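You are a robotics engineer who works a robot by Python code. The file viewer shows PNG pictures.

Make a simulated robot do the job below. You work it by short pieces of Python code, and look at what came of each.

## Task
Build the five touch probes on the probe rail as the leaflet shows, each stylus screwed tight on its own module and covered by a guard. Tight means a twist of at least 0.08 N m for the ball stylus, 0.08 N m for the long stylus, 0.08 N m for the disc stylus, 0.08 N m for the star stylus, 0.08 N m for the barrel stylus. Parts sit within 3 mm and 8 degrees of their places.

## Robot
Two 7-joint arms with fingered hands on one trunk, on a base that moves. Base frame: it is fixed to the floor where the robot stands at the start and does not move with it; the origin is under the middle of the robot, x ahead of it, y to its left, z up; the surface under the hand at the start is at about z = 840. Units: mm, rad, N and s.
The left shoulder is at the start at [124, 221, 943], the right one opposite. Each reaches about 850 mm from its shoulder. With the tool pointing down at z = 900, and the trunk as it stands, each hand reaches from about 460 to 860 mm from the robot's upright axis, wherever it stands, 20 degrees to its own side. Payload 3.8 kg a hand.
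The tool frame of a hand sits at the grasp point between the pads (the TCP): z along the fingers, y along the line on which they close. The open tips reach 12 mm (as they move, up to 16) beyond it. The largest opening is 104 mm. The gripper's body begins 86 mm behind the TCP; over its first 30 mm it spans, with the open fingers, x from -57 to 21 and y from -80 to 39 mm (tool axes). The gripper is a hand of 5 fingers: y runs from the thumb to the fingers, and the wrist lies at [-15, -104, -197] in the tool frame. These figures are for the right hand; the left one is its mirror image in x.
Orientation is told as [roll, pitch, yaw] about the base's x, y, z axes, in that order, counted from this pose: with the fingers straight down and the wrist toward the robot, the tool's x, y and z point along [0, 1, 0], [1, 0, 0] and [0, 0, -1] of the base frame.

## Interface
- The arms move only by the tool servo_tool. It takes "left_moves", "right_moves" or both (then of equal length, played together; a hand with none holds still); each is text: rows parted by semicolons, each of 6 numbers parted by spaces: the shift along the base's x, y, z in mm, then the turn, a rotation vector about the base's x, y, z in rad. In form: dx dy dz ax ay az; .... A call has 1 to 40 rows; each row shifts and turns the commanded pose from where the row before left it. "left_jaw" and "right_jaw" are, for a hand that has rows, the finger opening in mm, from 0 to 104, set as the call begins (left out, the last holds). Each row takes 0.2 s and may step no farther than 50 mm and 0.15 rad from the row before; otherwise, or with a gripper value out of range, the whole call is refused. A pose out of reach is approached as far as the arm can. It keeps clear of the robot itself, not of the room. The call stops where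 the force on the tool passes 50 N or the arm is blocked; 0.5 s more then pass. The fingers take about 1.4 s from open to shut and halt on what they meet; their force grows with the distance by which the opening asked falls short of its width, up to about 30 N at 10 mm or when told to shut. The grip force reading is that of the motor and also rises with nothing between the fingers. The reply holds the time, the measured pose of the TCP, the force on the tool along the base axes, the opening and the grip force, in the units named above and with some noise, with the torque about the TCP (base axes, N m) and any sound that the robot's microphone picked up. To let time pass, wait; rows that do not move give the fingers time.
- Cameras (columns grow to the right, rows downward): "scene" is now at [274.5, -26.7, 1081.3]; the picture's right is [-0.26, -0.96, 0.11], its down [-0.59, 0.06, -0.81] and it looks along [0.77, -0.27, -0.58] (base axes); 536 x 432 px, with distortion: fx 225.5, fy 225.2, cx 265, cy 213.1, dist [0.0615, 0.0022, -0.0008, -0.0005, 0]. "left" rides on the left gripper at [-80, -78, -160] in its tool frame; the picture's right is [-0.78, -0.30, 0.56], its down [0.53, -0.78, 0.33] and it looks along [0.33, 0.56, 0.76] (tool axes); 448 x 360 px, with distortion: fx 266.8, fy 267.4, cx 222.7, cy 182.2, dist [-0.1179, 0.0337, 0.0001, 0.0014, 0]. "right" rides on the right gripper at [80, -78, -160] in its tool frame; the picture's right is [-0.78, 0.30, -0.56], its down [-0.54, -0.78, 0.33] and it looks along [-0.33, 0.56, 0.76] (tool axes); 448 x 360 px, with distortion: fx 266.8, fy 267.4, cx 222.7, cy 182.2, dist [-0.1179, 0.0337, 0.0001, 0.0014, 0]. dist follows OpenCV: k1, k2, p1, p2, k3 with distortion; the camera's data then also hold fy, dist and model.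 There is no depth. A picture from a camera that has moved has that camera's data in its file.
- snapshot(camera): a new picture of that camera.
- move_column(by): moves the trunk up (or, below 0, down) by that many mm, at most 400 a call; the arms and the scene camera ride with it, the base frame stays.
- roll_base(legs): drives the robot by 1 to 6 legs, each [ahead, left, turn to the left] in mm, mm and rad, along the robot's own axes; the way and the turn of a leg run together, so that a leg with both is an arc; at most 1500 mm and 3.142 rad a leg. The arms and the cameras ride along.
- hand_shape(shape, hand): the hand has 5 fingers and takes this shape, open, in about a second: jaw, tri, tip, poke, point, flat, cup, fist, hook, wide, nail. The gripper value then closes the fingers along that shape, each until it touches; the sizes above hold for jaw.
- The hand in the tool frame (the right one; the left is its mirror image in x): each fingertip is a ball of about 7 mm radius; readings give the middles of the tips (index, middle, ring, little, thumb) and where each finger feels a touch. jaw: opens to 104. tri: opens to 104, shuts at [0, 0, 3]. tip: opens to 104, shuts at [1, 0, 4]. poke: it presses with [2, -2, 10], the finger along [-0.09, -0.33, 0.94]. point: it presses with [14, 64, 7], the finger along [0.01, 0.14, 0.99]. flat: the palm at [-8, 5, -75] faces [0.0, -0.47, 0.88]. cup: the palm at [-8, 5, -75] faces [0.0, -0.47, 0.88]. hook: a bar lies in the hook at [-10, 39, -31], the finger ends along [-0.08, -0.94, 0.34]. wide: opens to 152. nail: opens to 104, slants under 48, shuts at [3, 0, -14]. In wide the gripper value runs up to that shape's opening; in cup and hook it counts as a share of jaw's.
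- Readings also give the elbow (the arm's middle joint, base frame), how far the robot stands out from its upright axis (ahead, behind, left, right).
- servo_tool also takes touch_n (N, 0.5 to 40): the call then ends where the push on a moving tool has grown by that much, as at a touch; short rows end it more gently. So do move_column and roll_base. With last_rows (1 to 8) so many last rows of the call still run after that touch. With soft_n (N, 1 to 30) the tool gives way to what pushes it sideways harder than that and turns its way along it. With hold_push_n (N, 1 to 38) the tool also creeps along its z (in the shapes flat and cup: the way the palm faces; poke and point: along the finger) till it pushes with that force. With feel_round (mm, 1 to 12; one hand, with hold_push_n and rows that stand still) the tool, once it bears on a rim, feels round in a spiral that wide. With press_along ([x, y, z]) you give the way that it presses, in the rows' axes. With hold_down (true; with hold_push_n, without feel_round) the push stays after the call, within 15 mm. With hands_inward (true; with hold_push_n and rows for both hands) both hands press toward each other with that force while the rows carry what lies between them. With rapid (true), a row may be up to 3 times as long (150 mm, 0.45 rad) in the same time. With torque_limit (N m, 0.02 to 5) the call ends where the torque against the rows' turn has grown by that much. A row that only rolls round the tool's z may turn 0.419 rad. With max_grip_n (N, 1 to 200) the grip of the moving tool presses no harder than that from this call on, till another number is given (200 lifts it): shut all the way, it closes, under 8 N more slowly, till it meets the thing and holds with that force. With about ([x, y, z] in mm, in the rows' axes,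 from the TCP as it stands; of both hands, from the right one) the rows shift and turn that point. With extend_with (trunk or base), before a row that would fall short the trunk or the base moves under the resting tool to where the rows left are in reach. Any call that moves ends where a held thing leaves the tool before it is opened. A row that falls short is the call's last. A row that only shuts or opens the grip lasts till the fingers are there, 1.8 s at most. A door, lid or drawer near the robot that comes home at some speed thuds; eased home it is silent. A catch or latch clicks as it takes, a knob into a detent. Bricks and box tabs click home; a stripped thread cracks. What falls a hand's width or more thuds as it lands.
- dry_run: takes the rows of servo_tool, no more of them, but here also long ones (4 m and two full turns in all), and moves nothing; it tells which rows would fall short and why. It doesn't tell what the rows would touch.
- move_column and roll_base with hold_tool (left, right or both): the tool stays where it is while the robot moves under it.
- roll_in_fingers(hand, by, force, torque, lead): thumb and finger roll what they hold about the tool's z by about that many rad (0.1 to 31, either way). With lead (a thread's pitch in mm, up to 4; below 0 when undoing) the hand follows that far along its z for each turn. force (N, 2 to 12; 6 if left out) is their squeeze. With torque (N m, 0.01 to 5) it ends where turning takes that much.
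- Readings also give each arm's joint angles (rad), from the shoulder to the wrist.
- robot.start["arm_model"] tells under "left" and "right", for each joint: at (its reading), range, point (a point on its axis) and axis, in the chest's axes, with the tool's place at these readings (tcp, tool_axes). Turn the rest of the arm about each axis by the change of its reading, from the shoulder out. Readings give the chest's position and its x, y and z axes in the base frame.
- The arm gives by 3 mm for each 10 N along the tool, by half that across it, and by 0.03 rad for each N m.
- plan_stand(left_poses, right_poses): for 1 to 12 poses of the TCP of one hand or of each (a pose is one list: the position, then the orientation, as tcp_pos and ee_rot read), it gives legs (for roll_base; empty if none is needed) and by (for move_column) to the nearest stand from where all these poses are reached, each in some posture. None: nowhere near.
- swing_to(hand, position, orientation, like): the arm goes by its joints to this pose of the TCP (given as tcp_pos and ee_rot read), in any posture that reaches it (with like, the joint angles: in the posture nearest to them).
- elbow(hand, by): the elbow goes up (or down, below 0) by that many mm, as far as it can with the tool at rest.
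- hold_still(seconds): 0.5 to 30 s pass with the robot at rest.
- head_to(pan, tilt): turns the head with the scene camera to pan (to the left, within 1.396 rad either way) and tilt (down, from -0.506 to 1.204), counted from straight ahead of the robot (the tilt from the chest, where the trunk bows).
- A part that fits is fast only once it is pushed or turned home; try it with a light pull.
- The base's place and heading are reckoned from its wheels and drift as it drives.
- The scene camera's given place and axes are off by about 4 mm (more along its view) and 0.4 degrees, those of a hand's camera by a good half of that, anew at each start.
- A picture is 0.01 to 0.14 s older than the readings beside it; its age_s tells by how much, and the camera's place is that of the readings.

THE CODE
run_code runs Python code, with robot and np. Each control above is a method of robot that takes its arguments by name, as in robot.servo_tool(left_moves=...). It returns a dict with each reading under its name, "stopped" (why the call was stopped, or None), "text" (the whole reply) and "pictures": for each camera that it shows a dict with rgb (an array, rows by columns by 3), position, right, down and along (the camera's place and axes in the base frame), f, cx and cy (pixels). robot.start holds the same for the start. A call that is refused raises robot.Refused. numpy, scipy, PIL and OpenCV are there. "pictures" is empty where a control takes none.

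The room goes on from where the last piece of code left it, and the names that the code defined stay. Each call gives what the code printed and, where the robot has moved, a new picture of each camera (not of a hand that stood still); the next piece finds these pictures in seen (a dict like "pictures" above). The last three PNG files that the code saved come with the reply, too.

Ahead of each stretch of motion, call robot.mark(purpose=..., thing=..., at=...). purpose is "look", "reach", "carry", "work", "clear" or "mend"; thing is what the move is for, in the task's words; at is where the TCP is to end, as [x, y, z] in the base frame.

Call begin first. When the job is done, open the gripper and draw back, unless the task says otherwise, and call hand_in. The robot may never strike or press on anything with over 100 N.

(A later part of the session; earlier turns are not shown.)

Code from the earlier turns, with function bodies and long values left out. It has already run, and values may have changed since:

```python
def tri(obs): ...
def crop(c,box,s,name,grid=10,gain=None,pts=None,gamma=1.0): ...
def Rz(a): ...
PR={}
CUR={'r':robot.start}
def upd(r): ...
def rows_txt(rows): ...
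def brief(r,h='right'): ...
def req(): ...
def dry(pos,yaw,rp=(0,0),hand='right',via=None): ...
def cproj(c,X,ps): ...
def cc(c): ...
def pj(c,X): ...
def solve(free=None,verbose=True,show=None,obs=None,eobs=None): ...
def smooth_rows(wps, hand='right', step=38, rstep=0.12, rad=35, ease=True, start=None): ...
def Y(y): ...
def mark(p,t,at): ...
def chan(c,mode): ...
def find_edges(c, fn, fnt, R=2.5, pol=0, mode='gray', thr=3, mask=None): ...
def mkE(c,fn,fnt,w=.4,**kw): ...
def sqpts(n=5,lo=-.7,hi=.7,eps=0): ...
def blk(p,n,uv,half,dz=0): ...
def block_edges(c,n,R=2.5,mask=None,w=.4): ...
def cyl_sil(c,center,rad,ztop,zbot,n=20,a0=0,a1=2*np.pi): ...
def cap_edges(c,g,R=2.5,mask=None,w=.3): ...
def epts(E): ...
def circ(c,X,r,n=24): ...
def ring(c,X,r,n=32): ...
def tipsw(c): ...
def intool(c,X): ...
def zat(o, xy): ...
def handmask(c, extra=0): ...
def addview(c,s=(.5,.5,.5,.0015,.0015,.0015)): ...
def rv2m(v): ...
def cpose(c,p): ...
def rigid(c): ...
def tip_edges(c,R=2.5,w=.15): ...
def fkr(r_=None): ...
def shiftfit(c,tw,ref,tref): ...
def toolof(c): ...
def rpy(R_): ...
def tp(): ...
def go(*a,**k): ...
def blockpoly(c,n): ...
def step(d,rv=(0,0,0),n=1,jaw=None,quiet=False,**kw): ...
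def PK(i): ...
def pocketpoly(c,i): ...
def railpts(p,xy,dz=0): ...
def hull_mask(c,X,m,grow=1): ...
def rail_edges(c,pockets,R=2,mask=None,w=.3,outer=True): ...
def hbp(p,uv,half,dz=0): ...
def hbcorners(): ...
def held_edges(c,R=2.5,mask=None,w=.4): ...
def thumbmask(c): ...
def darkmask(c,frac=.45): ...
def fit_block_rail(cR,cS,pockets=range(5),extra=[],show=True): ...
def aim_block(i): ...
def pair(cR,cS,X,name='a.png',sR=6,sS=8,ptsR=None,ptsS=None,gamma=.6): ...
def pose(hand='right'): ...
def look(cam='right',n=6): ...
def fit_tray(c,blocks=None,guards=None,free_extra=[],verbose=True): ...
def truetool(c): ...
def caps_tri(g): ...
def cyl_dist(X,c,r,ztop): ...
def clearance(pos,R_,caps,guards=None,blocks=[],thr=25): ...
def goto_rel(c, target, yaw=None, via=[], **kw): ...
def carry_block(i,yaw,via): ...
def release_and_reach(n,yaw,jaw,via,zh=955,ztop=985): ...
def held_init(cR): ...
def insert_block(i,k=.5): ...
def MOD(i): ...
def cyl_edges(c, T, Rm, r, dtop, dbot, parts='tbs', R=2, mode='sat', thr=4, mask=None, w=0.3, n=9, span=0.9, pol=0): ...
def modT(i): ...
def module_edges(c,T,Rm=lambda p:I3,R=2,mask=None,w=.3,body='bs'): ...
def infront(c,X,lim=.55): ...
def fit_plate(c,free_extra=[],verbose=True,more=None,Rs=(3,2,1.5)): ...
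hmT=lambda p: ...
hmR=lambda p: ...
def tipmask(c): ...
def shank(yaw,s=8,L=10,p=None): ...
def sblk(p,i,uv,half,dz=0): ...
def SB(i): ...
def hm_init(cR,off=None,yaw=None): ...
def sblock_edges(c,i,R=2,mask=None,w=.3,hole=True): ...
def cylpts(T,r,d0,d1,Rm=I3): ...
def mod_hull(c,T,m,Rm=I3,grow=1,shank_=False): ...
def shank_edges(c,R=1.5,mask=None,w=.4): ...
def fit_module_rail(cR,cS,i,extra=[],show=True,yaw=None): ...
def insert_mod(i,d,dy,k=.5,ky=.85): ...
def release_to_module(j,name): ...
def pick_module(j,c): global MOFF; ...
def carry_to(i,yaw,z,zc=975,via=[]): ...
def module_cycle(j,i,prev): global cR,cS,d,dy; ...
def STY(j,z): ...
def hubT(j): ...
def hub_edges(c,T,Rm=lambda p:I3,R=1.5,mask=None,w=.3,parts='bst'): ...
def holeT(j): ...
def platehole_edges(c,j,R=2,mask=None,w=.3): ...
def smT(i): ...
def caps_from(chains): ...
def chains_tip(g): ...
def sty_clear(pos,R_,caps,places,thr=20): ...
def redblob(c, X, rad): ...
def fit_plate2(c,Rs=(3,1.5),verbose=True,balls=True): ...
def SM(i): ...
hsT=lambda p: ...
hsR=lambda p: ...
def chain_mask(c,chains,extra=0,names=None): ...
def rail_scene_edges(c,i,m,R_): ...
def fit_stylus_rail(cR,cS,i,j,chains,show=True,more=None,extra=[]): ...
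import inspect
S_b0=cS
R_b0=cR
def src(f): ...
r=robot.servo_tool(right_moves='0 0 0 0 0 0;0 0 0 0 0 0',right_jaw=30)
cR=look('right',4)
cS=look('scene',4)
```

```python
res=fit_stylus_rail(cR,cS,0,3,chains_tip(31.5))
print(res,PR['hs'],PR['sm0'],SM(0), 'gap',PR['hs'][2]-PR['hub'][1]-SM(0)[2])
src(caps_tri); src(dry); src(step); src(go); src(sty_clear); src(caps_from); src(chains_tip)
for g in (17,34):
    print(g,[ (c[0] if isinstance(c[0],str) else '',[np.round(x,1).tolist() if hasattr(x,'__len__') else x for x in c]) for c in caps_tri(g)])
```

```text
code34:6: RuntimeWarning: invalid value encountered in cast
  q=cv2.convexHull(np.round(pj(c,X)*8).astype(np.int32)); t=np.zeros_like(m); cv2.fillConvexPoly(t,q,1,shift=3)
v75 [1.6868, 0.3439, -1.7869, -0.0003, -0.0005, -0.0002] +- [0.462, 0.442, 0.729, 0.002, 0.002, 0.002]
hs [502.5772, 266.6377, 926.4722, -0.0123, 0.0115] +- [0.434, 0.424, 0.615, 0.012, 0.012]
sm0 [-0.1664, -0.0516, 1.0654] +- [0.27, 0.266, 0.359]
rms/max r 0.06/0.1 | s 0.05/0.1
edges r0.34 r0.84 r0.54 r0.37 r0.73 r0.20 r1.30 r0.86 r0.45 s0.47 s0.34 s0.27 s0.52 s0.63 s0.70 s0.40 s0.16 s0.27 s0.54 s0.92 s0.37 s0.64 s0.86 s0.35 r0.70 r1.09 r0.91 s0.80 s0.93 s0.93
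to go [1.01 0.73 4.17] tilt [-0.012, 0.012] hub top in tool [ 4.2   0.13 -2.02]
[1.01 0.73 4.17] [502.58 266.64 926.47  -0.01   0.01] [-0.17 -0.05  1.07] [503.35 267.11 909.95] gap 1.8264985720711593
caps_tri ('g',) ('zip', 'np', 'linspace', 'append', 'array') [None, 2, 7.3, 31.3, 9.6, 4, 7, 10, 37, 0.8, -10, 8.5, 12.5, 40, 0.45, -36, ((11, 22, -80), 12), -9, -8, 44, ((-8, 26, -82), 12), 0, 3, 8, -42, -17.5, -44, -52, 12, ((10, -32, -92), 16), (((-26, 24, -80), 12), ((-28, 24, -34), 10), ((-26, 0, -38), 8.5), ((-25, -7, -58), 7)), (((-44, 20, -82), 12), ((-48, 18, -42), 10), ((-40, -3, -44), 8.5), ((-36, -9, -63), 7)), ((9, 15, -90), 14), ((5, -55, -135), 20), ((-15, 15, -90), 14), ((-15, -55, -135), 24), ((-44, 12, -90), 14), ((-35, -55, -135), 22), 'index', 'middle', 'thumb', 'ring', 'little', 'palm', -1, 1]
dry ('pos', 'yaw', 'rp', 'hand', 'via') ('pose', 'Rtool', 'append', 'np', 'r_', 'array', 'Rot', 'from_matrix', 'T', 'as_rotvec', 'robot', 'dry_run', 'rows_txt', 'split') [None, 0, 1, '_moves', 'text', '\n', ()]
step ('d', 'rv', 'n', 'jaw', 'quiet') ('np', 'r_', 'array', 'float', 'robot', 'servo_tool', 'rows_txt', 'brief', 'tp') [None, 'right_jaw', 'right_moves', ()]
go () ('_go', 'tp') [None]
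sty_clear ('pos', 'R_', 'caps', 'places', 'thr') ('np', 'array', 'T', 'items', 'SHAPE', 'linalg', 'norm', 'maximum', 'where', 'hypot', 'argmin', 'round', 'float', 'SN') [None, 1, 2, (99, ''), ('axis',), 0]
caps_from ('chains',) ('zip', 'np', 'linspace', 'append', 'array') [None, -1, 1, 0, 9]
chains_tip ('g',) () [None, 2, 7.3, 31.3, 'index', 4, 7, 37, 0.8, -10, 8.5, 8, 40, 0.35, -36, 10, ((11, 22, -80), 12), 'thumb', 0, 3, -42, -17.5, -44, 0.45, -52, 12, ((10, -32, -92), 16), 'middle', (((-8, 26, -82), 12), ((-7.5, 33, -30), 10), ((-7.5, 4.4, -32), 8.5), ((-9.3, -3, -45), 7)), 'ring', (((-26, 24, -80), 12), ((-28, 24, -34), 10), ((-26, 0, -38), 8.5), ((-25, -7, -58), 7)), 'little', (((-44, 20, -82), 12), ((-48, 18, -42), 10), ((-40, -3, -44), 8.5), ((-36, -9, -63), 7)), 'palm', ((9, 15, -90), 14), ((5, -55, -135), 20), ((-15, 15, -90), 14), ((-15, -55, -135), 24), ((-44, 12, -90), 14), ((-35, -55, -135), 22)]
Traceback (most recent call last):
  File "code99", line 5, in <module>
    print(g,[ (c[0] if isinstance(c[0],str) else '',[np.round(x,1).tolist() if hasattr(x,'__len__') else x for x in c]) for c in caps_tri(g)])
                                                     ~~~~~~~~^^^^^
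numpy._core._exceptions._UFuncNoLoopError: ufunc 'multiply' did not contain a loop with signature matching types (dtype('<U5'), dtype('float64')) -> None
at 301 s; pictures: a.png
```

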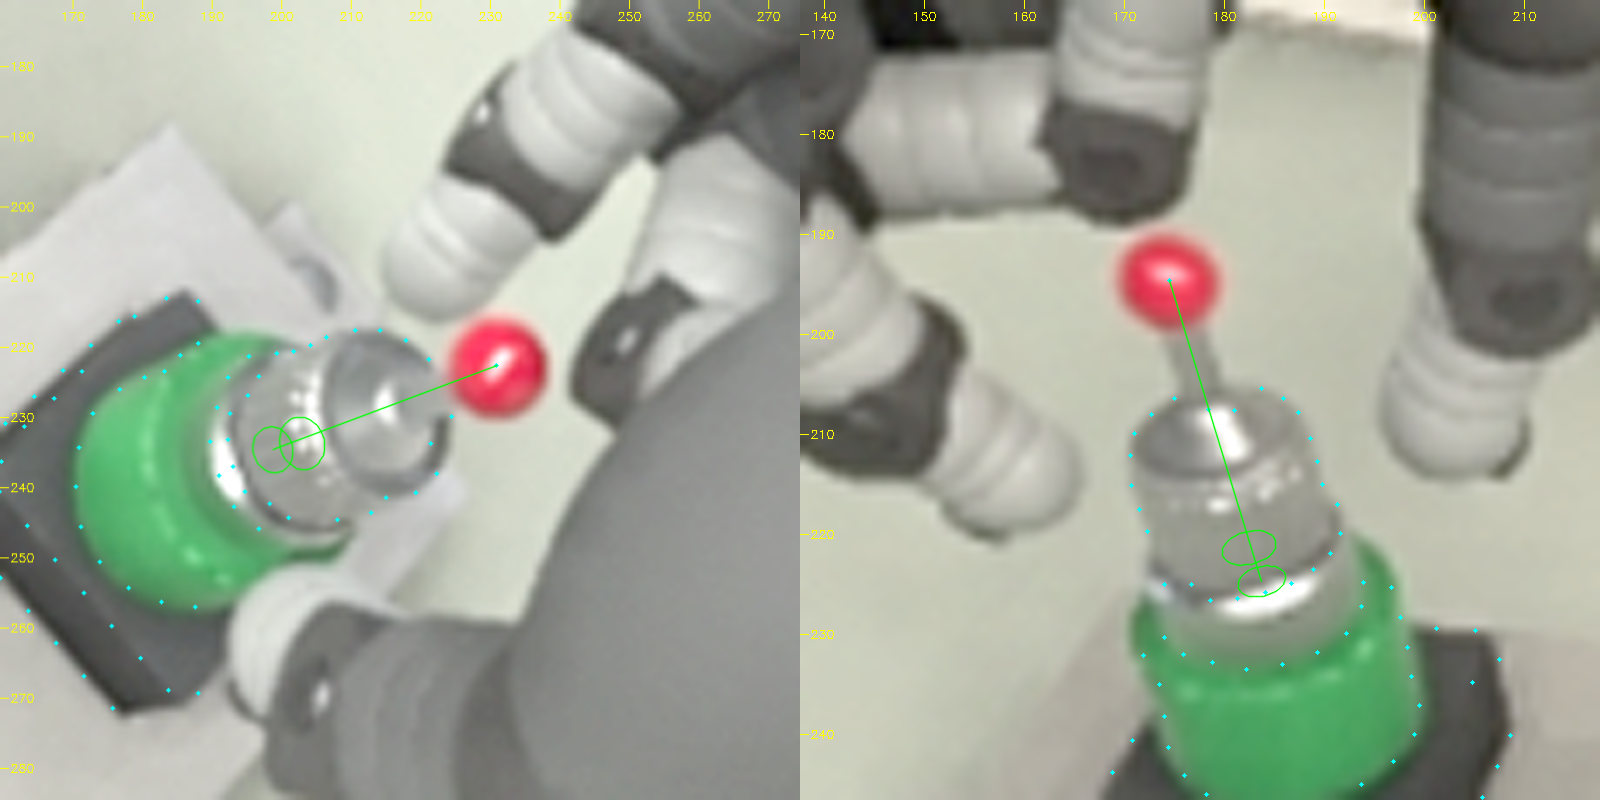

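```python
p0,R0=pose(); y0=rpy(R0)[2]
def yaw_test(i,ya,yb,z=923):
    P=SM(i).copy(); P[2]=z
    rows=[np.r_[0,0,40,0,0,0],np.r_[P[0]-p0[0],P[1]-p0[1],0,0,0,ya-y0],np.r_[0,0,z-p0[2]-40,0,0,0]]
    n=int(round(abs(yb-ya)/0.2))
    rows+=[np.r_[0,0,0,0,0,(yb-ya)/n]]*n
    r=robot.dry_run(right_moves=rows_txt(rows))
    print(i,ya,yb,'|',r['text'].replace('\n',' ')[:420])
for i in range(5):
    yaw_test(i,1.8,-1.0)
    yaw_test(i,1.4,3.0)
```

```text
0 1.8 -1.0 | every row is in reach right fingertips at the last pose, as now bent (base frame): [[515.0, 249.0, 918.0], [495.0, 266.0, 969.0], [479.0, 260.0, 978.0], [468.0, 254.0, 984.0], [491.0, 287.0, 919.0]]
0 1.4 3.0 | every row is in reach right fingertips at the last pose, as now bent (base frame): [[482.0, 271.0, 918.0], [508.0, 275.0, 969.0], [514.0, 292.0, 978.0], [517.0, 304.0, 984.0], [526.0, 264.0, 919.0]]
1 1.8 -1.0 | every row is in reach right fingertips at the last pose, as now bent (base frame): [[502.0, 177.0, 918.0], [482.0, 193.0, 969.0], [465.0, 187.0, 978.0], [455.0, 182.0, 984.0], [478.0, 215.0, 919.0]]
1 1.4 3.0 | every row is in reach right fingertips at the last pose, as now bent (base frame): [[468.0, 198.0, 918.0], [494.0, 203.0, 969.0], [501.0, 219.0, 978.0], [503.0, 231.0, 984.0], [513.0, 192.0, 919.0]]
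2 1.8 -1.0 | right hand would fall short: row 13, 14, 15, 16, 17 (row 13: the arm would meet the robot's body; short by 0.0 mm and 0.244 rad; another posture of the arm reaches the last pose; with extend_with the robot looks for a place from which the rows are in reach) right fingertips at the last pose, as now bent (base frame): [[489.0, 105.0, 918.0], [469.0, 121.0, 969.0], [452.0, 115.0, 978.0], [442.0, 110.0, 984.0], [465.0, 
2 1.4 3.0 | every row is in reach right fingertips at the last pose, as now bent (base frame): [[456.0, 126.0, 918.0], [481.0, 131.0, 969.0], [488.0, 147.0, 978.0], [490.0, 159.0, 984.0], [500.0, 120.0, 919.0]]
3 1.8 -1.0 | right hand would fall short: row 14, 15, 16, 17 (row 14: the arm would meet the robot's body; short by 0.0 mm and 0.07 rad; another posture of the arm reaches the last pose; with extend_with the robot looks for a place from which the rows are in reach) right fingertips at the last pose, as now bent (base frame): [[476.0, 32.0, 918.0], [456.0, 48.0, 969.0], [439.0, 42.0, 978.0], [429.0, 37.0, 984.0], [452.0, 70.0, 919
3 1.4 3.0 | every row is in reach right fingertips at the last pose, as now bent (base frame): [[443.0, 53.0, 918.0], [468.0, 58.0, 969.0], [475.0, 74.0, 978.0], [477.0, 86.0, 984.0], [487.0, 47.0, 919.0]]
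4 1.8 -1.0 | right hand would fall short: row 12, 13, 14 (row 12: joint 4 at its end (1 is at the shoulder); short by 2.0 mm and 0.052 rad; another posture of the arm reaches the last pose; with extend_with the robot looks for a place from which the rows are in reach) right fingertips at the last pose, as now bent (base frame): [[462.0, -41.0, 918.0], [442.0, -25.0, 969.0], [426.0, -30.0, 978.0], [415.0, -36.0, 984.0], [438.0, -3
4 1.4 3.0 | every row is in reach right fingertips at the last pose, as now bent (base frame): [[429.0, -19.0, 918.0], [455.0, -15.0, 969.0], [461.0, 1.0, 978.0], [464.0, 13.0, 984.0], [473.0, -26.0, 919.0]]
at 301 s; pictures: scene
```

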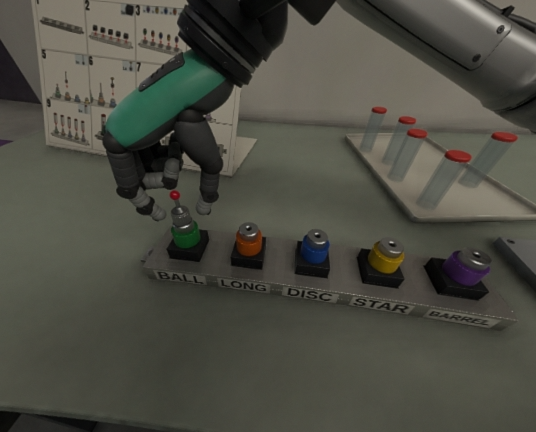

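```python
HUB0=np.array([502.9,266.8,0])
yw=1.4
tgt=HUB0-1.5*Y(yw)[:,1]; tgt[2]=939
mark('mend','ball stylus',[503,265,923])
r=goto_rel(cR,tgt,yw,step=10,rstep=0.1); upd(r); brief(r); print(r['right_elbow'])
r=robot.hand_shape(shape='tri',hand='right'); upd(r); brief(r); print(r['right_fingertips'])
r=step([0,0,-4],n=4,jaw=32); upd(r); print(r['right_fingertips'],r['right_elbow'])
def chains_tri(g):
    # same layout as chains_tip, with the middle finger beside the index
    ch=dict(chains_tip(g)) if isinstance(chains_tip(g),dict) else chains_tip(g)
    return ch
print(chains_tip(32))
cR=look('right',4); cS=look('scene',4)
pair(cR,cS,SM(0)+np.array([0,0,10]))
```

```text
t 302.4 stopped None | pos [500.6, 266.6, 941.0] rot [0.005, 0.001, 1.399] F [-0.7, 0.2, -0.2] T [0.02, 0.02, -0.02] gap 31.5 grip 0.0
    right joints allow a turn about the tool's z of: [2.618, -1.745]
    elbow [436.6, -137.3, 1011.1] q [2.168, 0.475, -1.204, 1.843, 1.838, -1.306, 0.061]
    true tool [500.6 265.8 940.3] [0.006, 0.001, 1.398]
t 302.4 stopped None | pos [500.6, 266.6, 941.0] rot [0.005, 0.001, 1.399] F [-0.7, 0.2, -0.2] T [0.02, 0.02, -0.02] gap 31.5 grip 0.0
    right joints allow a turn about the tool's z of: [2.618, -1.745]
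[436.6, -137.3, 1011.1]
t 303.3 stopped None | pos [500.7, 266.5, 941.0] rot [0.007, 0.0, 1.4] F [-0.8, 0.9, 0.4] T [-0.05, 0.02, -0.03] gap 95.7 grip 0.1
[[7.1, 54.4, 3.8], [-9.3, 53.9, 4.3], [-24.4, -6.7, -56.3], [-37.3, -7.3, -61.5], [0.2, -59.5, 2.4]]
t 304.6 stopped None | pos [499.9, 265.6, 934.9] rot [0.007, 0.0, 1.4] F [-0.9, 0.5, -0.2] T [0.0, 0.04, 0.01] gap 44.5 grip 1.3
    right joints allow a turn about the tool's z of: [2.793, -1.92]
    true tool [500.1 265.  934.9] [0.006, 0.001, 1.399]
[[9.5, 27.2, 3.7], [-9.2, 26.1, 3.9], [-24.4, -6.7, -56.3], [-37.3, -7.3, -61.5], [0.0, -31.4, 3.0]] [436.0, -136.4, 1004.8]
[('index', [((2, 23.3, 4), 7), ((4, 30.6, -10), 8.5), ((8, 37.2, -36), 10), ((11, 22, -80), 12)]), ('thumb', [((0, -23.3, 3), 8), ((3, -35.6, -17.5), 10), ((3, -40.4, -52), 12), ((10, -32, -92), 16)]), ('middle', [((-8, 26, -82), 12), ((-7.5, 33, -30), 10), ((-7.5, 4.4, -32), 8.5), ((-9.3, -3, -45), 7)]), ('ring', [((-26, 24, -80), 12), ((-28, 24, -34), 10), ((-26, 0, -38), 8.5), ((-25, -7, -58), 7)]), ('little', [((-44, 20, -82), 12), ((-48, 18, -42), 10), ((-40, -3, -44), 8.5), ((-36, -9, -63), 7)]), ('palm', [((9, 15, -90), 14), ((5, -55, -135), 20)]), ('palm', [((-15, 15, -90), 14), ((-15, -55, -135), 24)]), ('palm', [((-44, 12, -90), 14), ((-35, -55, -135), 22)])]
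at 305 s; pictures: scene, right, a.png
```

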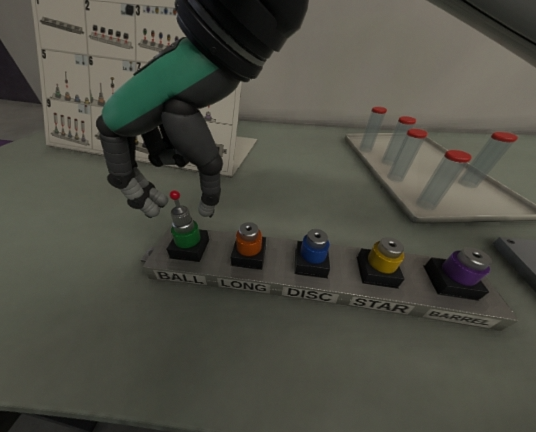

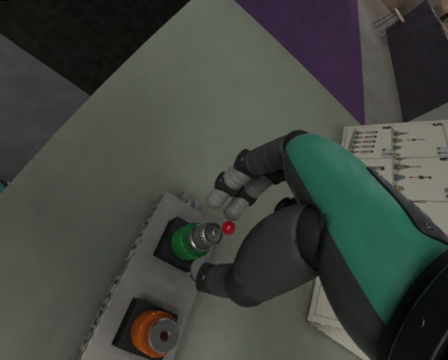

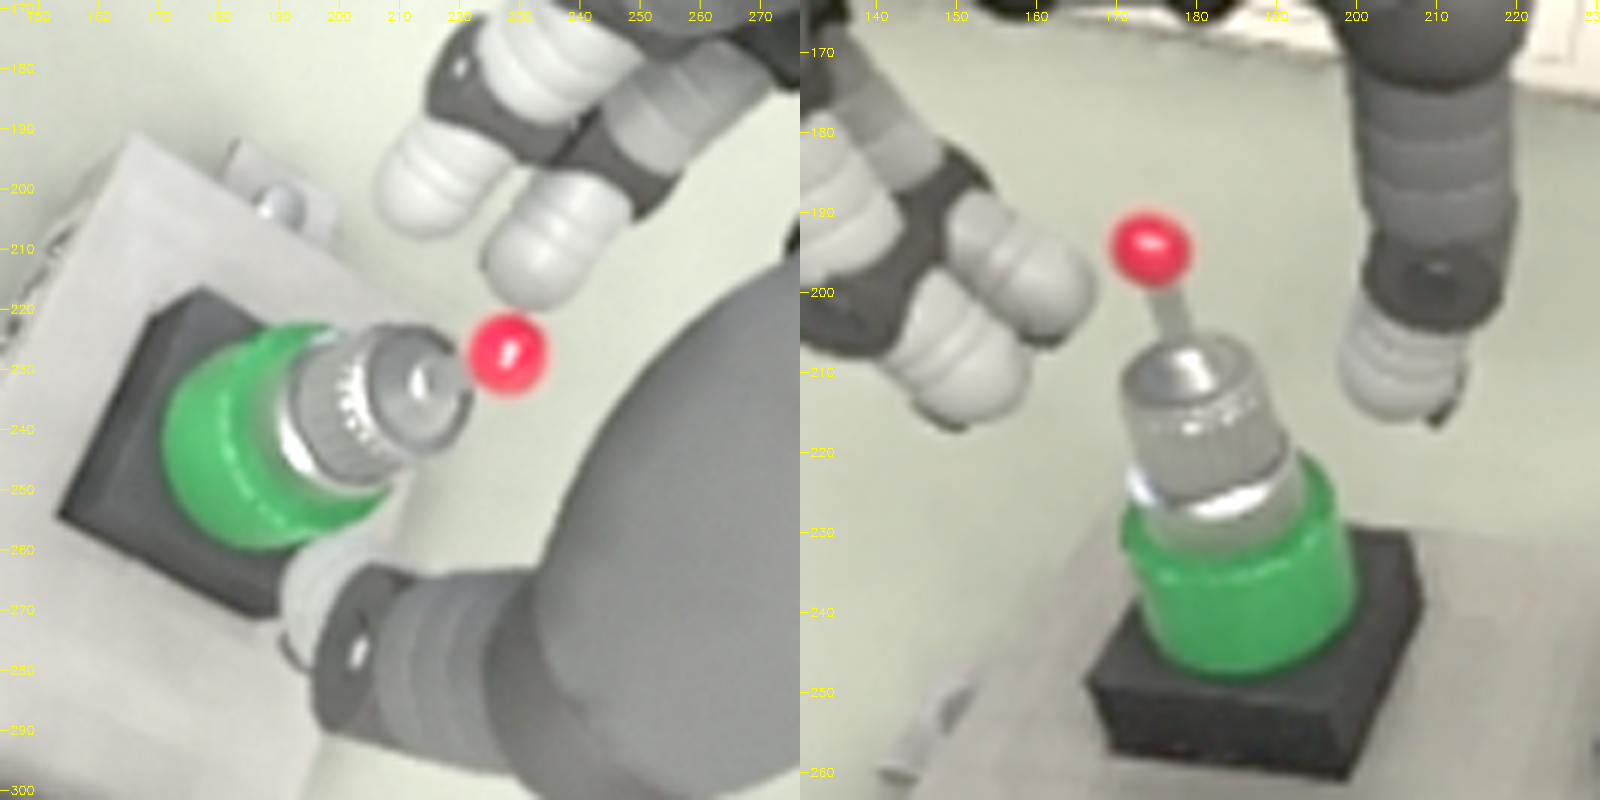

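```python
def chains_tri(g):
    h=g/2
    ch=[('index',[((9.6,h+5.5,4),7),((10,37+0.8*(h+5.5-31.3),-10),8.5),((12.5,40+0.45*(h+5.5-31.3),-36),10),((11,22,-80),12)]),
        ('middle',[((-9.2,h+4.5,4),7),((-9,37+0.8*(h+4.5-31.3),-10),8.5),((-8,44+0.45*(h+4.5-31.3),-36),10),((-8,26,-82),12)]),
        ('thumb',[((0,-h-9,3),8),((3,-42-0.8*(h+9-31.3),-17.5),10),((3,-44-0.45*(h+9-31.3),-52),12),((10,-32,-92),16)])]
    return ch+[c for c in chains_tip(g) if c[0] in('ring','little','palm')]
rr=robot.snapshot(camera='scene'); print([k for k in rr.keys()])
print(rr.get('right_finger_gap'),rr.get('right_fingertips'),rr.get('right_ft_torque'),rr.get('right_tcp_pos'))
res=fit_stylus_rail(cR,cS,0,3,chains_tri(34))
print(res,PR['hs'],PR['sm0'],truetool(cR)[0],pose()[0])
```

```text
['stopped', 'text', 'taken', 'pictures']
None None None None
v77 [1.5538, 0.4433, -0.6702, -0.0005, -0.0009, 0.0005] +- [0.533, 0.46, 0.823, 0.002, 0.002, 0.002]
hs [501.4931, 266.0602, 927.8518, -0.0102, 0.0045] +- [0.709, 0.475, 0.893, 0.011, 0.014]
sm0 [-0.2148, -0.1944, 1.0849] +- [0.292, 0.27, 0.363]
rms/max r 0.07/0.1 | s 0.11/0.1
edges r0.84 r0.74 r0.34 r0.47 r0.85 r0.50 r0.58 r0.15 r0.65 s0.53 s0.44 s0.35 s0.75 s0.44 s0.72 s0.45 s0.09 s0.28 s0.45 s0.92 s0.37 s0.71 s0.79 s0.47 r0.72 r0.93 r0.96 s0.91 s0.74 s0.89
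to go [1.9  1.12 2.81] tilt [-0.01, 0.004] hub top in tool [0.34 0.58 6.43]
[1.9  1.12 2.81] [501.49 266.06 927.85  -0.01   0.  ] [-0.21 -0.19  1.08] [501.76 265.43 934.28] [500.1  265.03 934.9 ]
at 305 s; pictures: a.png
```

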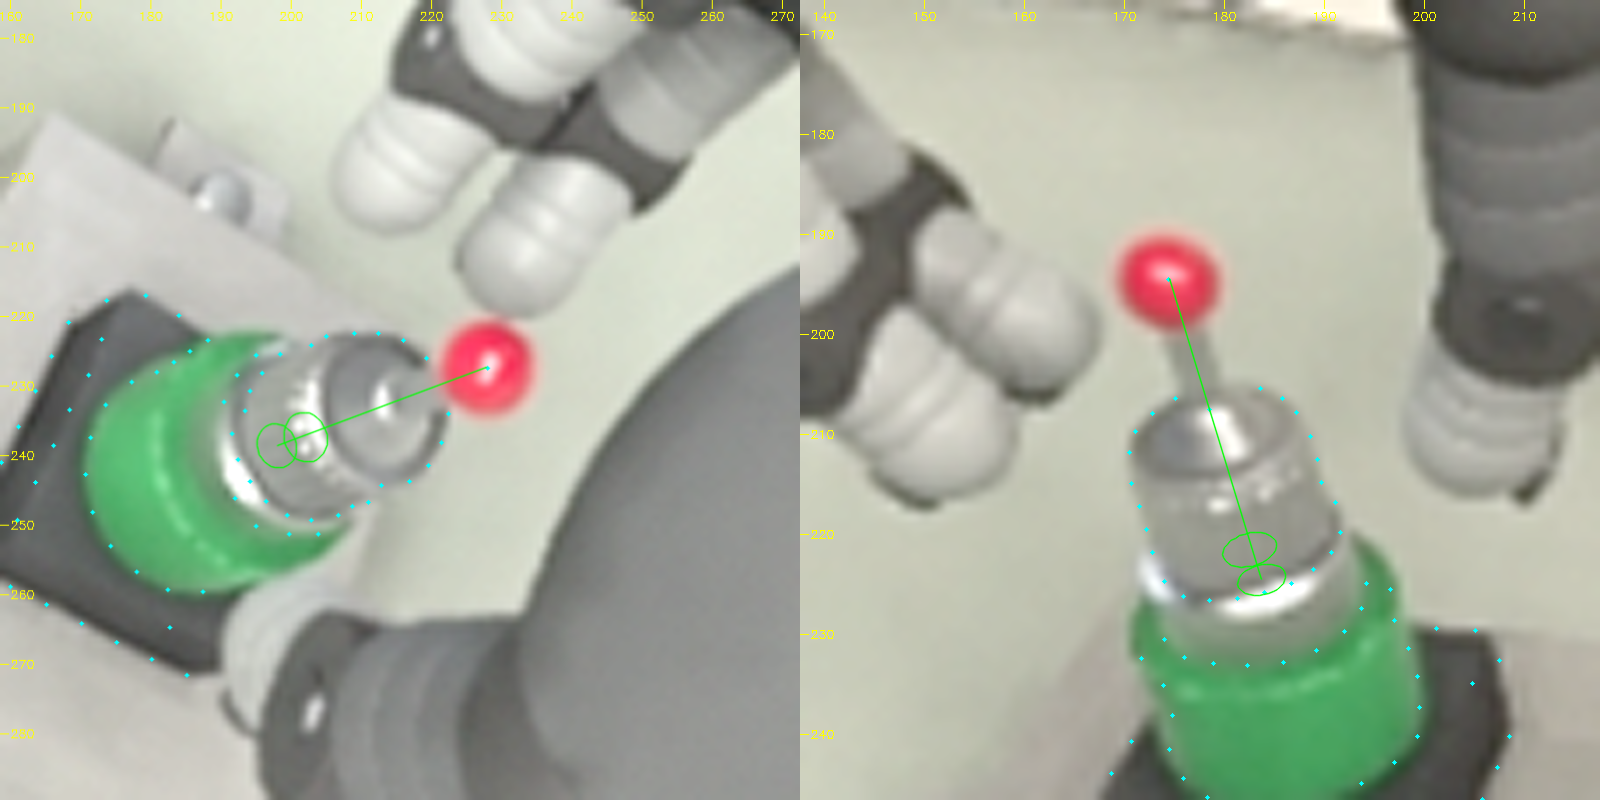

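```python
mark('work','ball stylus',[503,267,923])
r=step([1.0,1.8,-11.3],n=3,jaw=26); upd(r); print(r['right_fingertips'])
r=robot.servo_tool(right_moves='0 0 0 0 0 0',right_jaw=0,max_grip_n=10); upd(r); brief(r)
print('\n'.join(l for l in r['text'].split('\n') if l.startswith('right') ))
cR=look('right',4); cS=look('scene',4)
pair(cR,cS,SM(0)+np.array([0,0,10]))
```

```text
t 305.8 stopped None | pos [501.5, 267.4, 924.5] rot [0.007, 0.0, 1.4] F [0.3, -0.4, 0.0] T [-0.03, -0.03, 0.01] gap 24.7 grip 0.0
    right joints allow a turn about the tool's z of: [2.793, -1.92]
    true tool [502.2 266.4 924.4] [0.006, 0.001, 1.399]
[[9.5, 20.2, 3.6], [-8.6, 19.5, 3.4], [-25.6, -6.5, -54.6], [-35.4, -7.9, -62.6], [0.2, -21.4, 3.9]]
t 307.1 stopped None | pos [500.9, 267.2, 925.5] rot [0.007, 0.0, 1.4] F [-0.6, -0.3, -0.2] T [0.0, -0.02, 0.01] gap 9.8 grip 6.3
    right_mean force: [0.16, 0.28, -0.16]
    right_touch: [[5.2, 6.4, 5.1], [-5.8, 6.8, 4.6], -, -, [-0.6, -9.1, 2.6]]
    right joints allow a turn about the tool's z of: [2.793, -1.92]
right_tcp_pos: [500.9, 267.2, 925.5]
right_ee_rot: [0.007, 0.0, 1.4]
right_ft_force: [-0.6, -0.3, -0.2]
right_mean force: [0.16, 0.28, -0.16]
right_ft_torque: [0.0, -0.02, 0.01]
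right_finger_gap: 9.8
right_grasp_force: 6.3
right_shape: tri
right_fingertips: [[9.1, 10.7, 4.0], [-8.5, 12.4, 3.9], [-25.9, -6.8, -56.5], [-36.1, -7.7, -63.6], [0.2, -15.5, 3.4]]
right_touch: [[5.2, 6.4, 5.1], [-5.8, 6.8, 4.6], -, -, [-0.6, -9.1, 2.6]]
right_joint angles: [2.152, 0.485, -1.239, 1.866, 1.819, -1.269, 0.061]
right_elbow: [435.6, -135.4, 1006.4]
right joints allow a turn about the tool's z of: [2.793, -1.92]
at 307 s; pictures: scene, right, a.png
```

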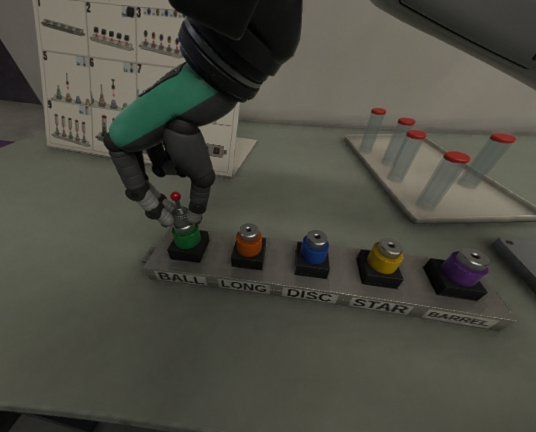

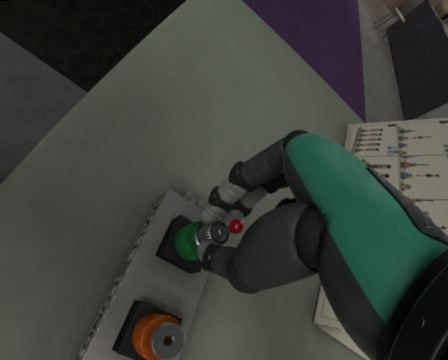

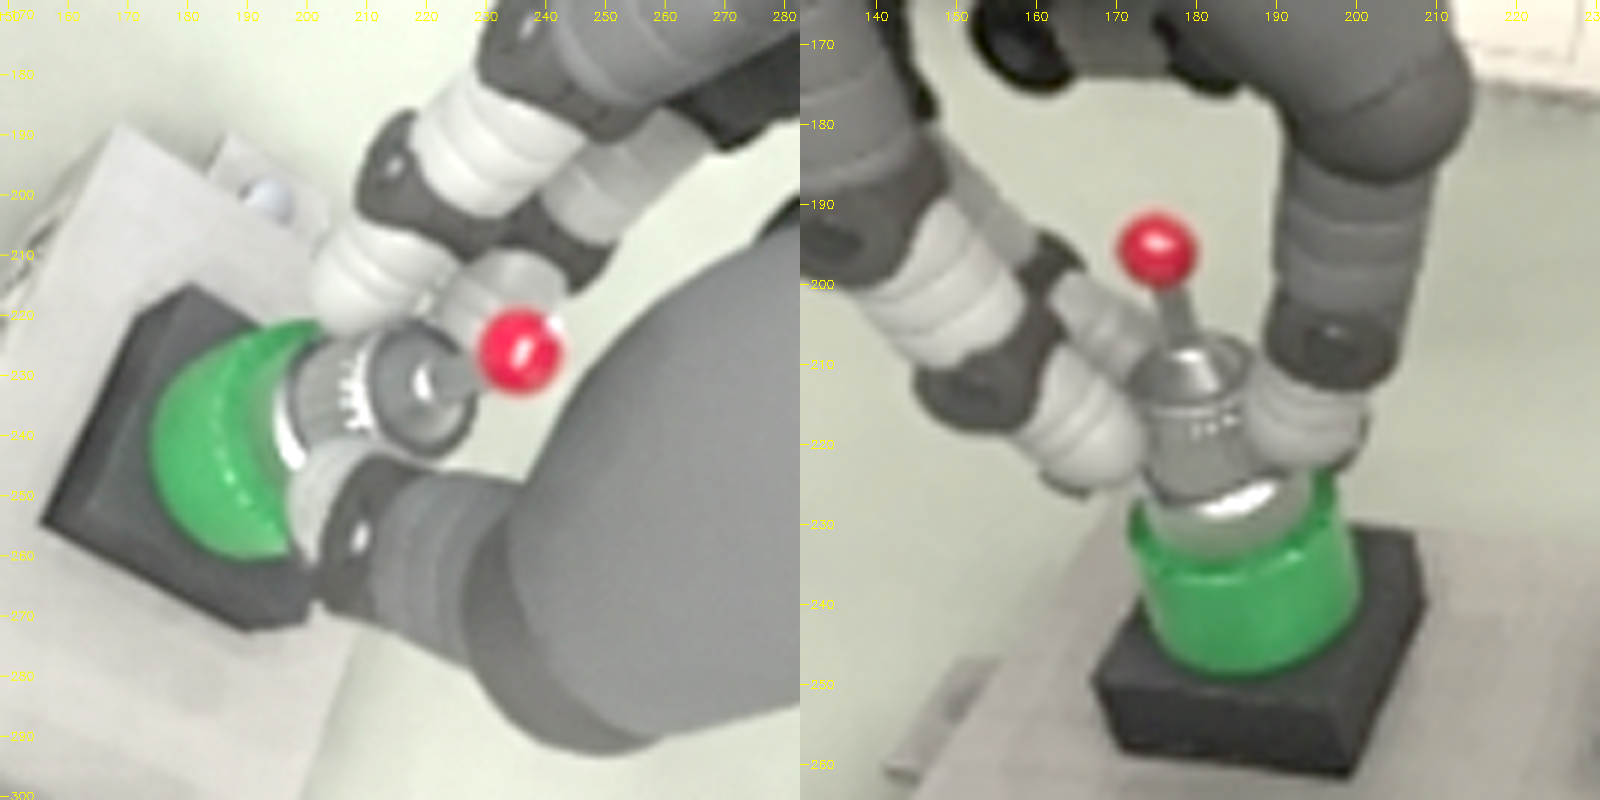

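```python
def touchc(r):
    T=[t for t in r.get('right_touch',[]) if hasattr(t,'__len__') and not isinstance(t,str) and len(t)==3]
    return np.array(T,float)
print(r['right_touch'])
def turn(a,n,tl=0.12,dz=0,**kw):
    rows=[np.r_[0,0,dz/n,0,0,a/n]]*n
    if tl: kw['torque_limit']=tl
    r=robot.servo_tool(right_moves=rows_txt(rows),**kw); upd(r)
    print('t',r['time'],r['stopped'],'pos',r['right_tcp_pos'],'yaw',r['right_ee_rot'][2],'F',r['right_ft_force'],'T',r['right_ft_torque'],'grip',r['right_grasp_force'],'gap',r['right_finger_gap'],'\n   tips',[r['right_fingertips'][k] for k in (0,1,4)],'touch',r.get('right_touch'),'elb',r['right_elbow'],[l for l in r['text'].split('\n') if 'sound' in l or 'heard' in l])
    return r
r=turn(-0.45,15)
cR=look('right',3); cS=look('scene',3)
pair(cR,cS,SM(0)+np.array([0,0,10]))
```

```text
[[5.2, 6.4, 5.1], [-5.8, 6.8, 4.6], None, None, [-0.6, -9.1, 2.6]]
t 311.8 None pos [501.0, 267.2, 925.5] yaw 0.952 F [-1.5, 1.0, 0.6] T [0.0, -0.01, 0.08] grip 10.4 gap 10.4 
   tips [[7.9, 8.0, 3.6], [-8.5, 12.7, 3.3], [1.7, -13.3, 3.4]] touch [[3.9, 6.0, 2.9], [-7.2, 7.8, 4.4], None, None, [0.7, -8.6, 3.2]] elb [427.7, -142.3, 1032.8] []
at 312 s; pictures: scene, right, a.png
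```

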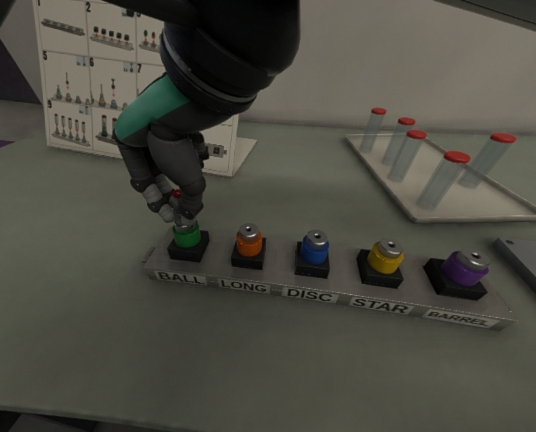

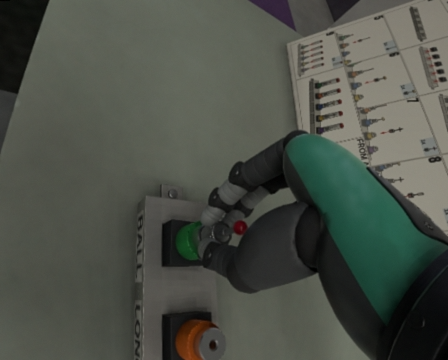

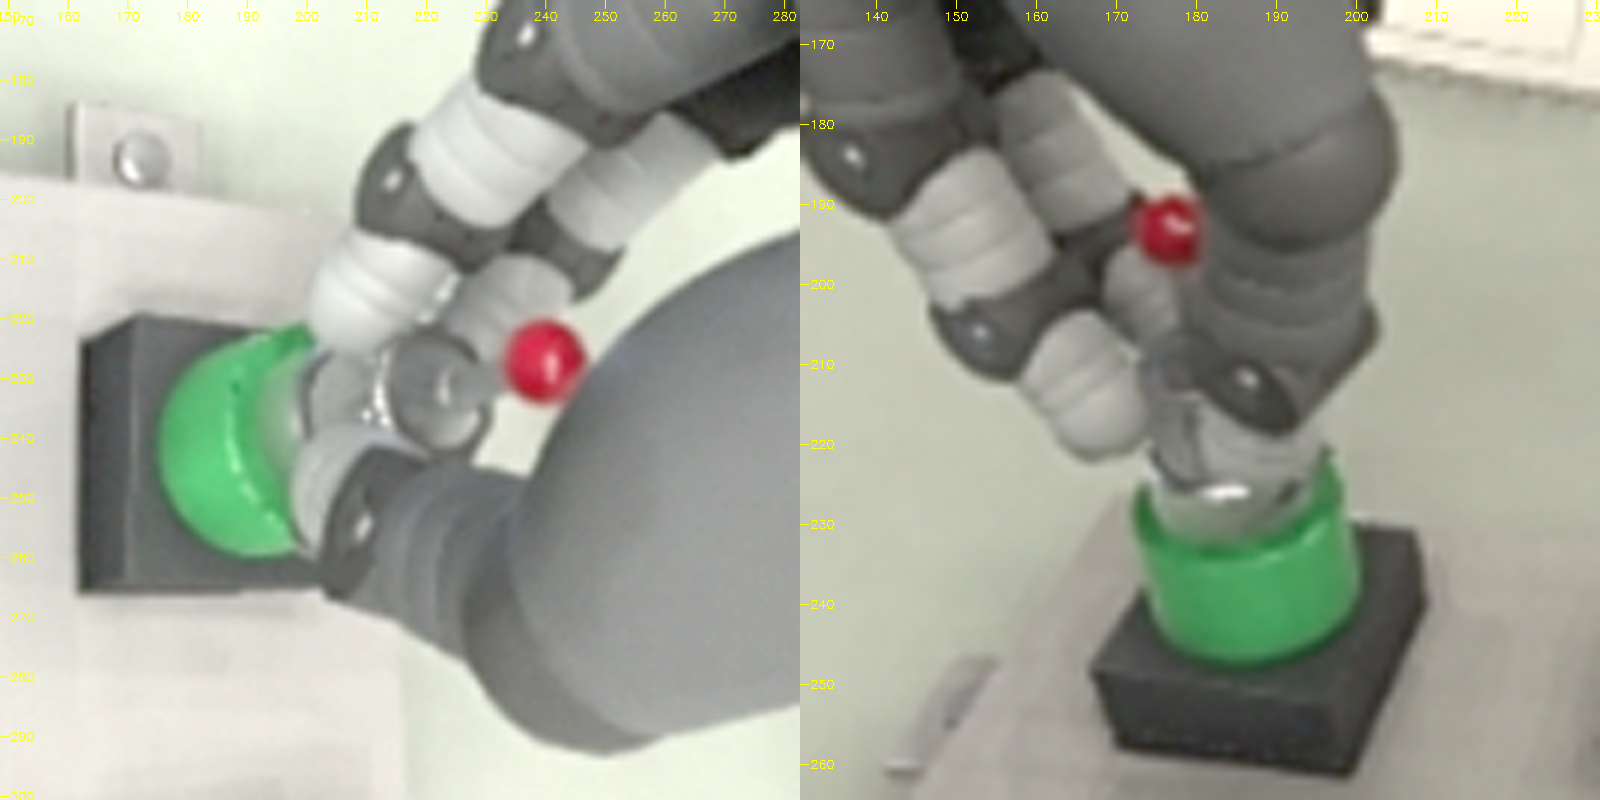

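```python
def tq(n=5,show=True):
    T=[];F=[];P=[];G=[]
    for k in range(n):
        r=robot.hold_still(seconds=0.5); T.append(r['right_ft_torque']); F.append(r.get('right_mean force',r['right_ft_force'])); G.append(r['right_grasp_force'])
        P.append([r['right_fingertips'][k] for k in (0,1,4)])
    upd(r)
    T=np.array(T);F=np.array(F)
    if show: print('Tz',T[:,2],'mean T',T.mean(0).round(3),'F',F.mean(0).round(2),'grip',np.mean(G).round(1),'tips',np.mean(P,0).round(1).tolist(),r.get('right_touch'))
    return T.mean(0),F.mean(0)
tq(6)
print(CUR['r']['text'][-600:])
```

```text
Tz [0.09 0.07 0.07 0.09 0.09 0.08] mean T [ 0.01 -0.    0.08] F [-0.71  0.88  0.68] grip 10.1 tips [[8.8, 8.3, 2.8], [-8.5, 12.7, 3.3], [1.0, -13.1, 3.1]] [[4.2, 6.1, 3.7], [-7.5, 8.1, 4.8], None, None, [0.5, -7.3, 3.0]]
ight_shape: tri
right_fingertips: [[9.2, 8.4, 2.4], [-8.5, 12.7, 3.3], [-25.3, -3.7, -65.4], [-37.9, -4.9, -70.2], [-0.4, -12.8, 2.5]]
right_touch: [[4.2, 6.1, 3.7], [-7.5, 8.1, 4.8], -, -, [0.5, -7.3, 3.0]]
right_joint angles: [2.283, 0.503, -1.332, 1.99, 1.609, -1.271, 0.634]
right_elbow: [427.7, -142.3, 1032.8]
trunk travel left (down, up): [-58.0, 398.0]
robot x, y, heading: [47.1, 189.1, 0.002]
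stands out: [636.0, 356.0, 569.0, 396.0]
chest position: [132.8, 193.2, 963.5]
chest axes: [[0.917, 0.0023, -0.3988], [-0.0027, 1.0, -0.0002], [0.3988, 0.0013, 0.917]]
head pan, tilt: [-0.052, 0.3]
at 315 s; pictures: scene
```

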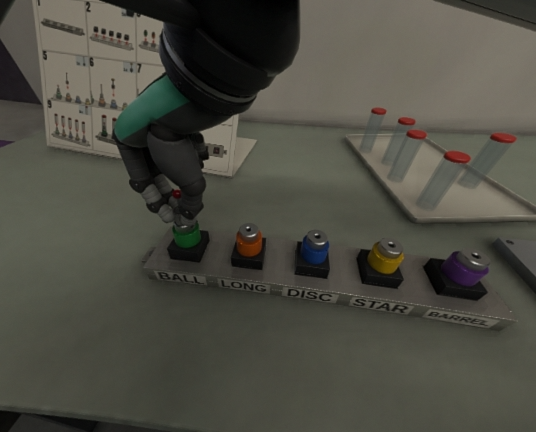

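```python
r=robot.servo_tool(right_moves='-0.6 0.4 -0.7 0 0 0;-0.6 0.4 -0.7 0 0 0;0 0 0 0 0 0',right_jaw=0,max_grip_n=18); upd(r); brief(r)
tq(3)
r=turn(-0.3,15,tl=0.05)
tq(5)
cR=look('right',3); cS=look('scene',3)
pair(cR,cS,SM(0)+np.array([0,0,10]))
```

```text
t 315.5 stopped None | pos [500.8, 268.7, 922.1] rot [0.003, 0.003, 0.95] F [0.4, 0.7, 1.1] T [0.01, -0.01, 0.06] gap 9.7 grip 17.7
    right_touch: [[3.5, 6.2, 2.4], [-6.3, 7.2, 3.9], -, -, [-0.7, -8.3, 1.7]]
    right joints allow a turn about the tool's z of: [2.269, -2.443]
Tz [0.02 0.05 0.04] mean T [0.02 0.01 0.04] F [-0.72  0.9   0.84] grip 17.9 tips [[8.3, 7.2, 3.0], [-8.5, 12.7, 3.3], [-0.4, -12.8, 2.5]] [[3.4, 5.7, 2.8], [-7.0, 8.0, 4.2], None, None, [-0.8, -7.8, 1.7]]
t 319.0 stopped in row 6 (right hand): the torque grew by the amount asked; the commanded pose is now the measured one pos [500.3, 269.0, 922.0] yaw 0.856 F [-0.9, 0.4, 1.3] T [0.05, 0.01, 0.07] grip 17.7 gap 9.1 
   tips [[7.8, 6.4, 3.6], [-8.2, 12.4, 4.9], [-1.1, -13.5, 3.2]] touch [[4.2, 4.6, 3.1], [-7.9, 7.6, 3.8], None, None, [-1.1, -8.3, 2.5]] elb [427.1, -139.2, 1044.8] []
Tz [-0.01  0.    0.04  0.02  0.12] mean T [-0.01 -0.02  0.03] F [0.57 0.46 0.96] grip 17.9 tips [[8.7, 7.8, 3.4], [-5.7, 12.6, 3.8], [0.6, -13.8, 3.5]] [[5.6, 5.5, 2.8], [-5.9, 8.0, 5.0], None, None, [0.3, -7.8, 3.5]]
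at 322 s; pictures: scene, right, a.png
```

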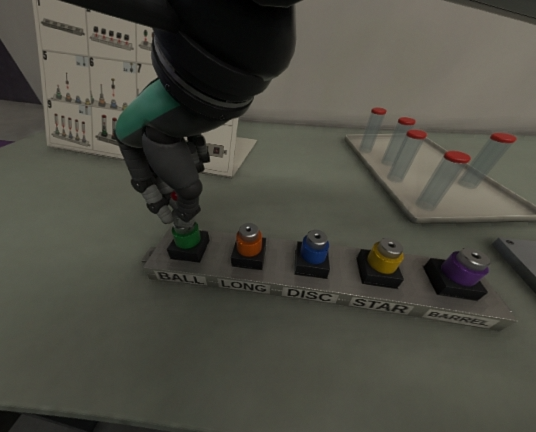

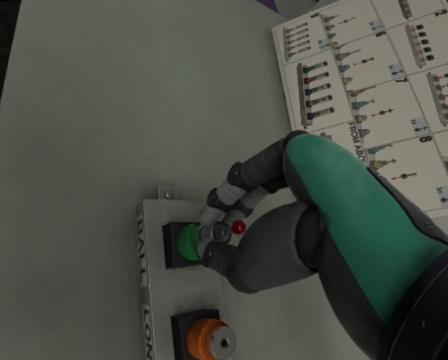

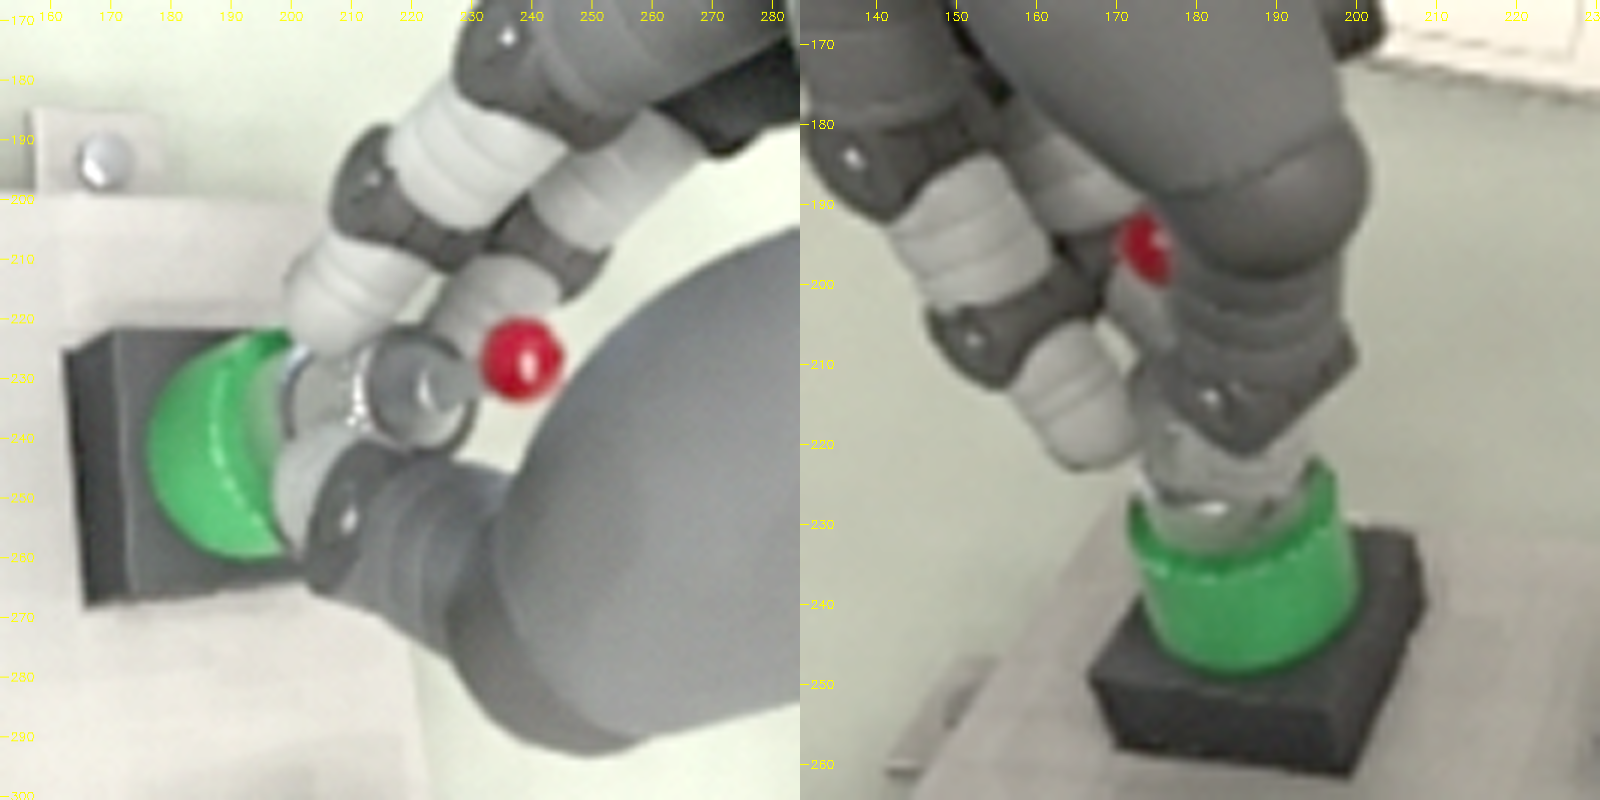

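```python
r=turn(-0.5,20,tl=0.11)
tq(4)
cR=look('right',3); cS=look('scene',3)
pair(cR,cS,SM(0)+np.array([0,0,10]))
```

```text
t 326.3 None pos [500.9, 268.8, 923.2] yaw 0.363 F [-0.7, 0.2, 0.2] T [0.02, -0.03, 0.16] grip 18.3 gap 9.1 
   tips [[8.2, 6.8, 3.4], [-9.8, 11.7, 2.9], [-1.5, -11.9, 1.6]] touch [[4.7, 5.3, 2.7], [-8.0, 7.8, 3.8], None, None, [-2.2, -7.1, 2.3]] elb [423.0, -110.5, 1080.6] []
Tz [0.16 0.15 0.14 0.14] mean T [-0.    0.01  0.15] F [-0.11  0.17  0.  ] grip 17.7 tips [[8.2, 6.8, 3.4], [-9.8, 11.7, 2.9], [0.2, -11.9, 1.7]] [[4.7, 4.3, 2.8], [-8.2, 8.1, 3.8], None, None, [-0.3, -6.5, 2.2]]
at 328 s; pictures: scene, right, a.png
```

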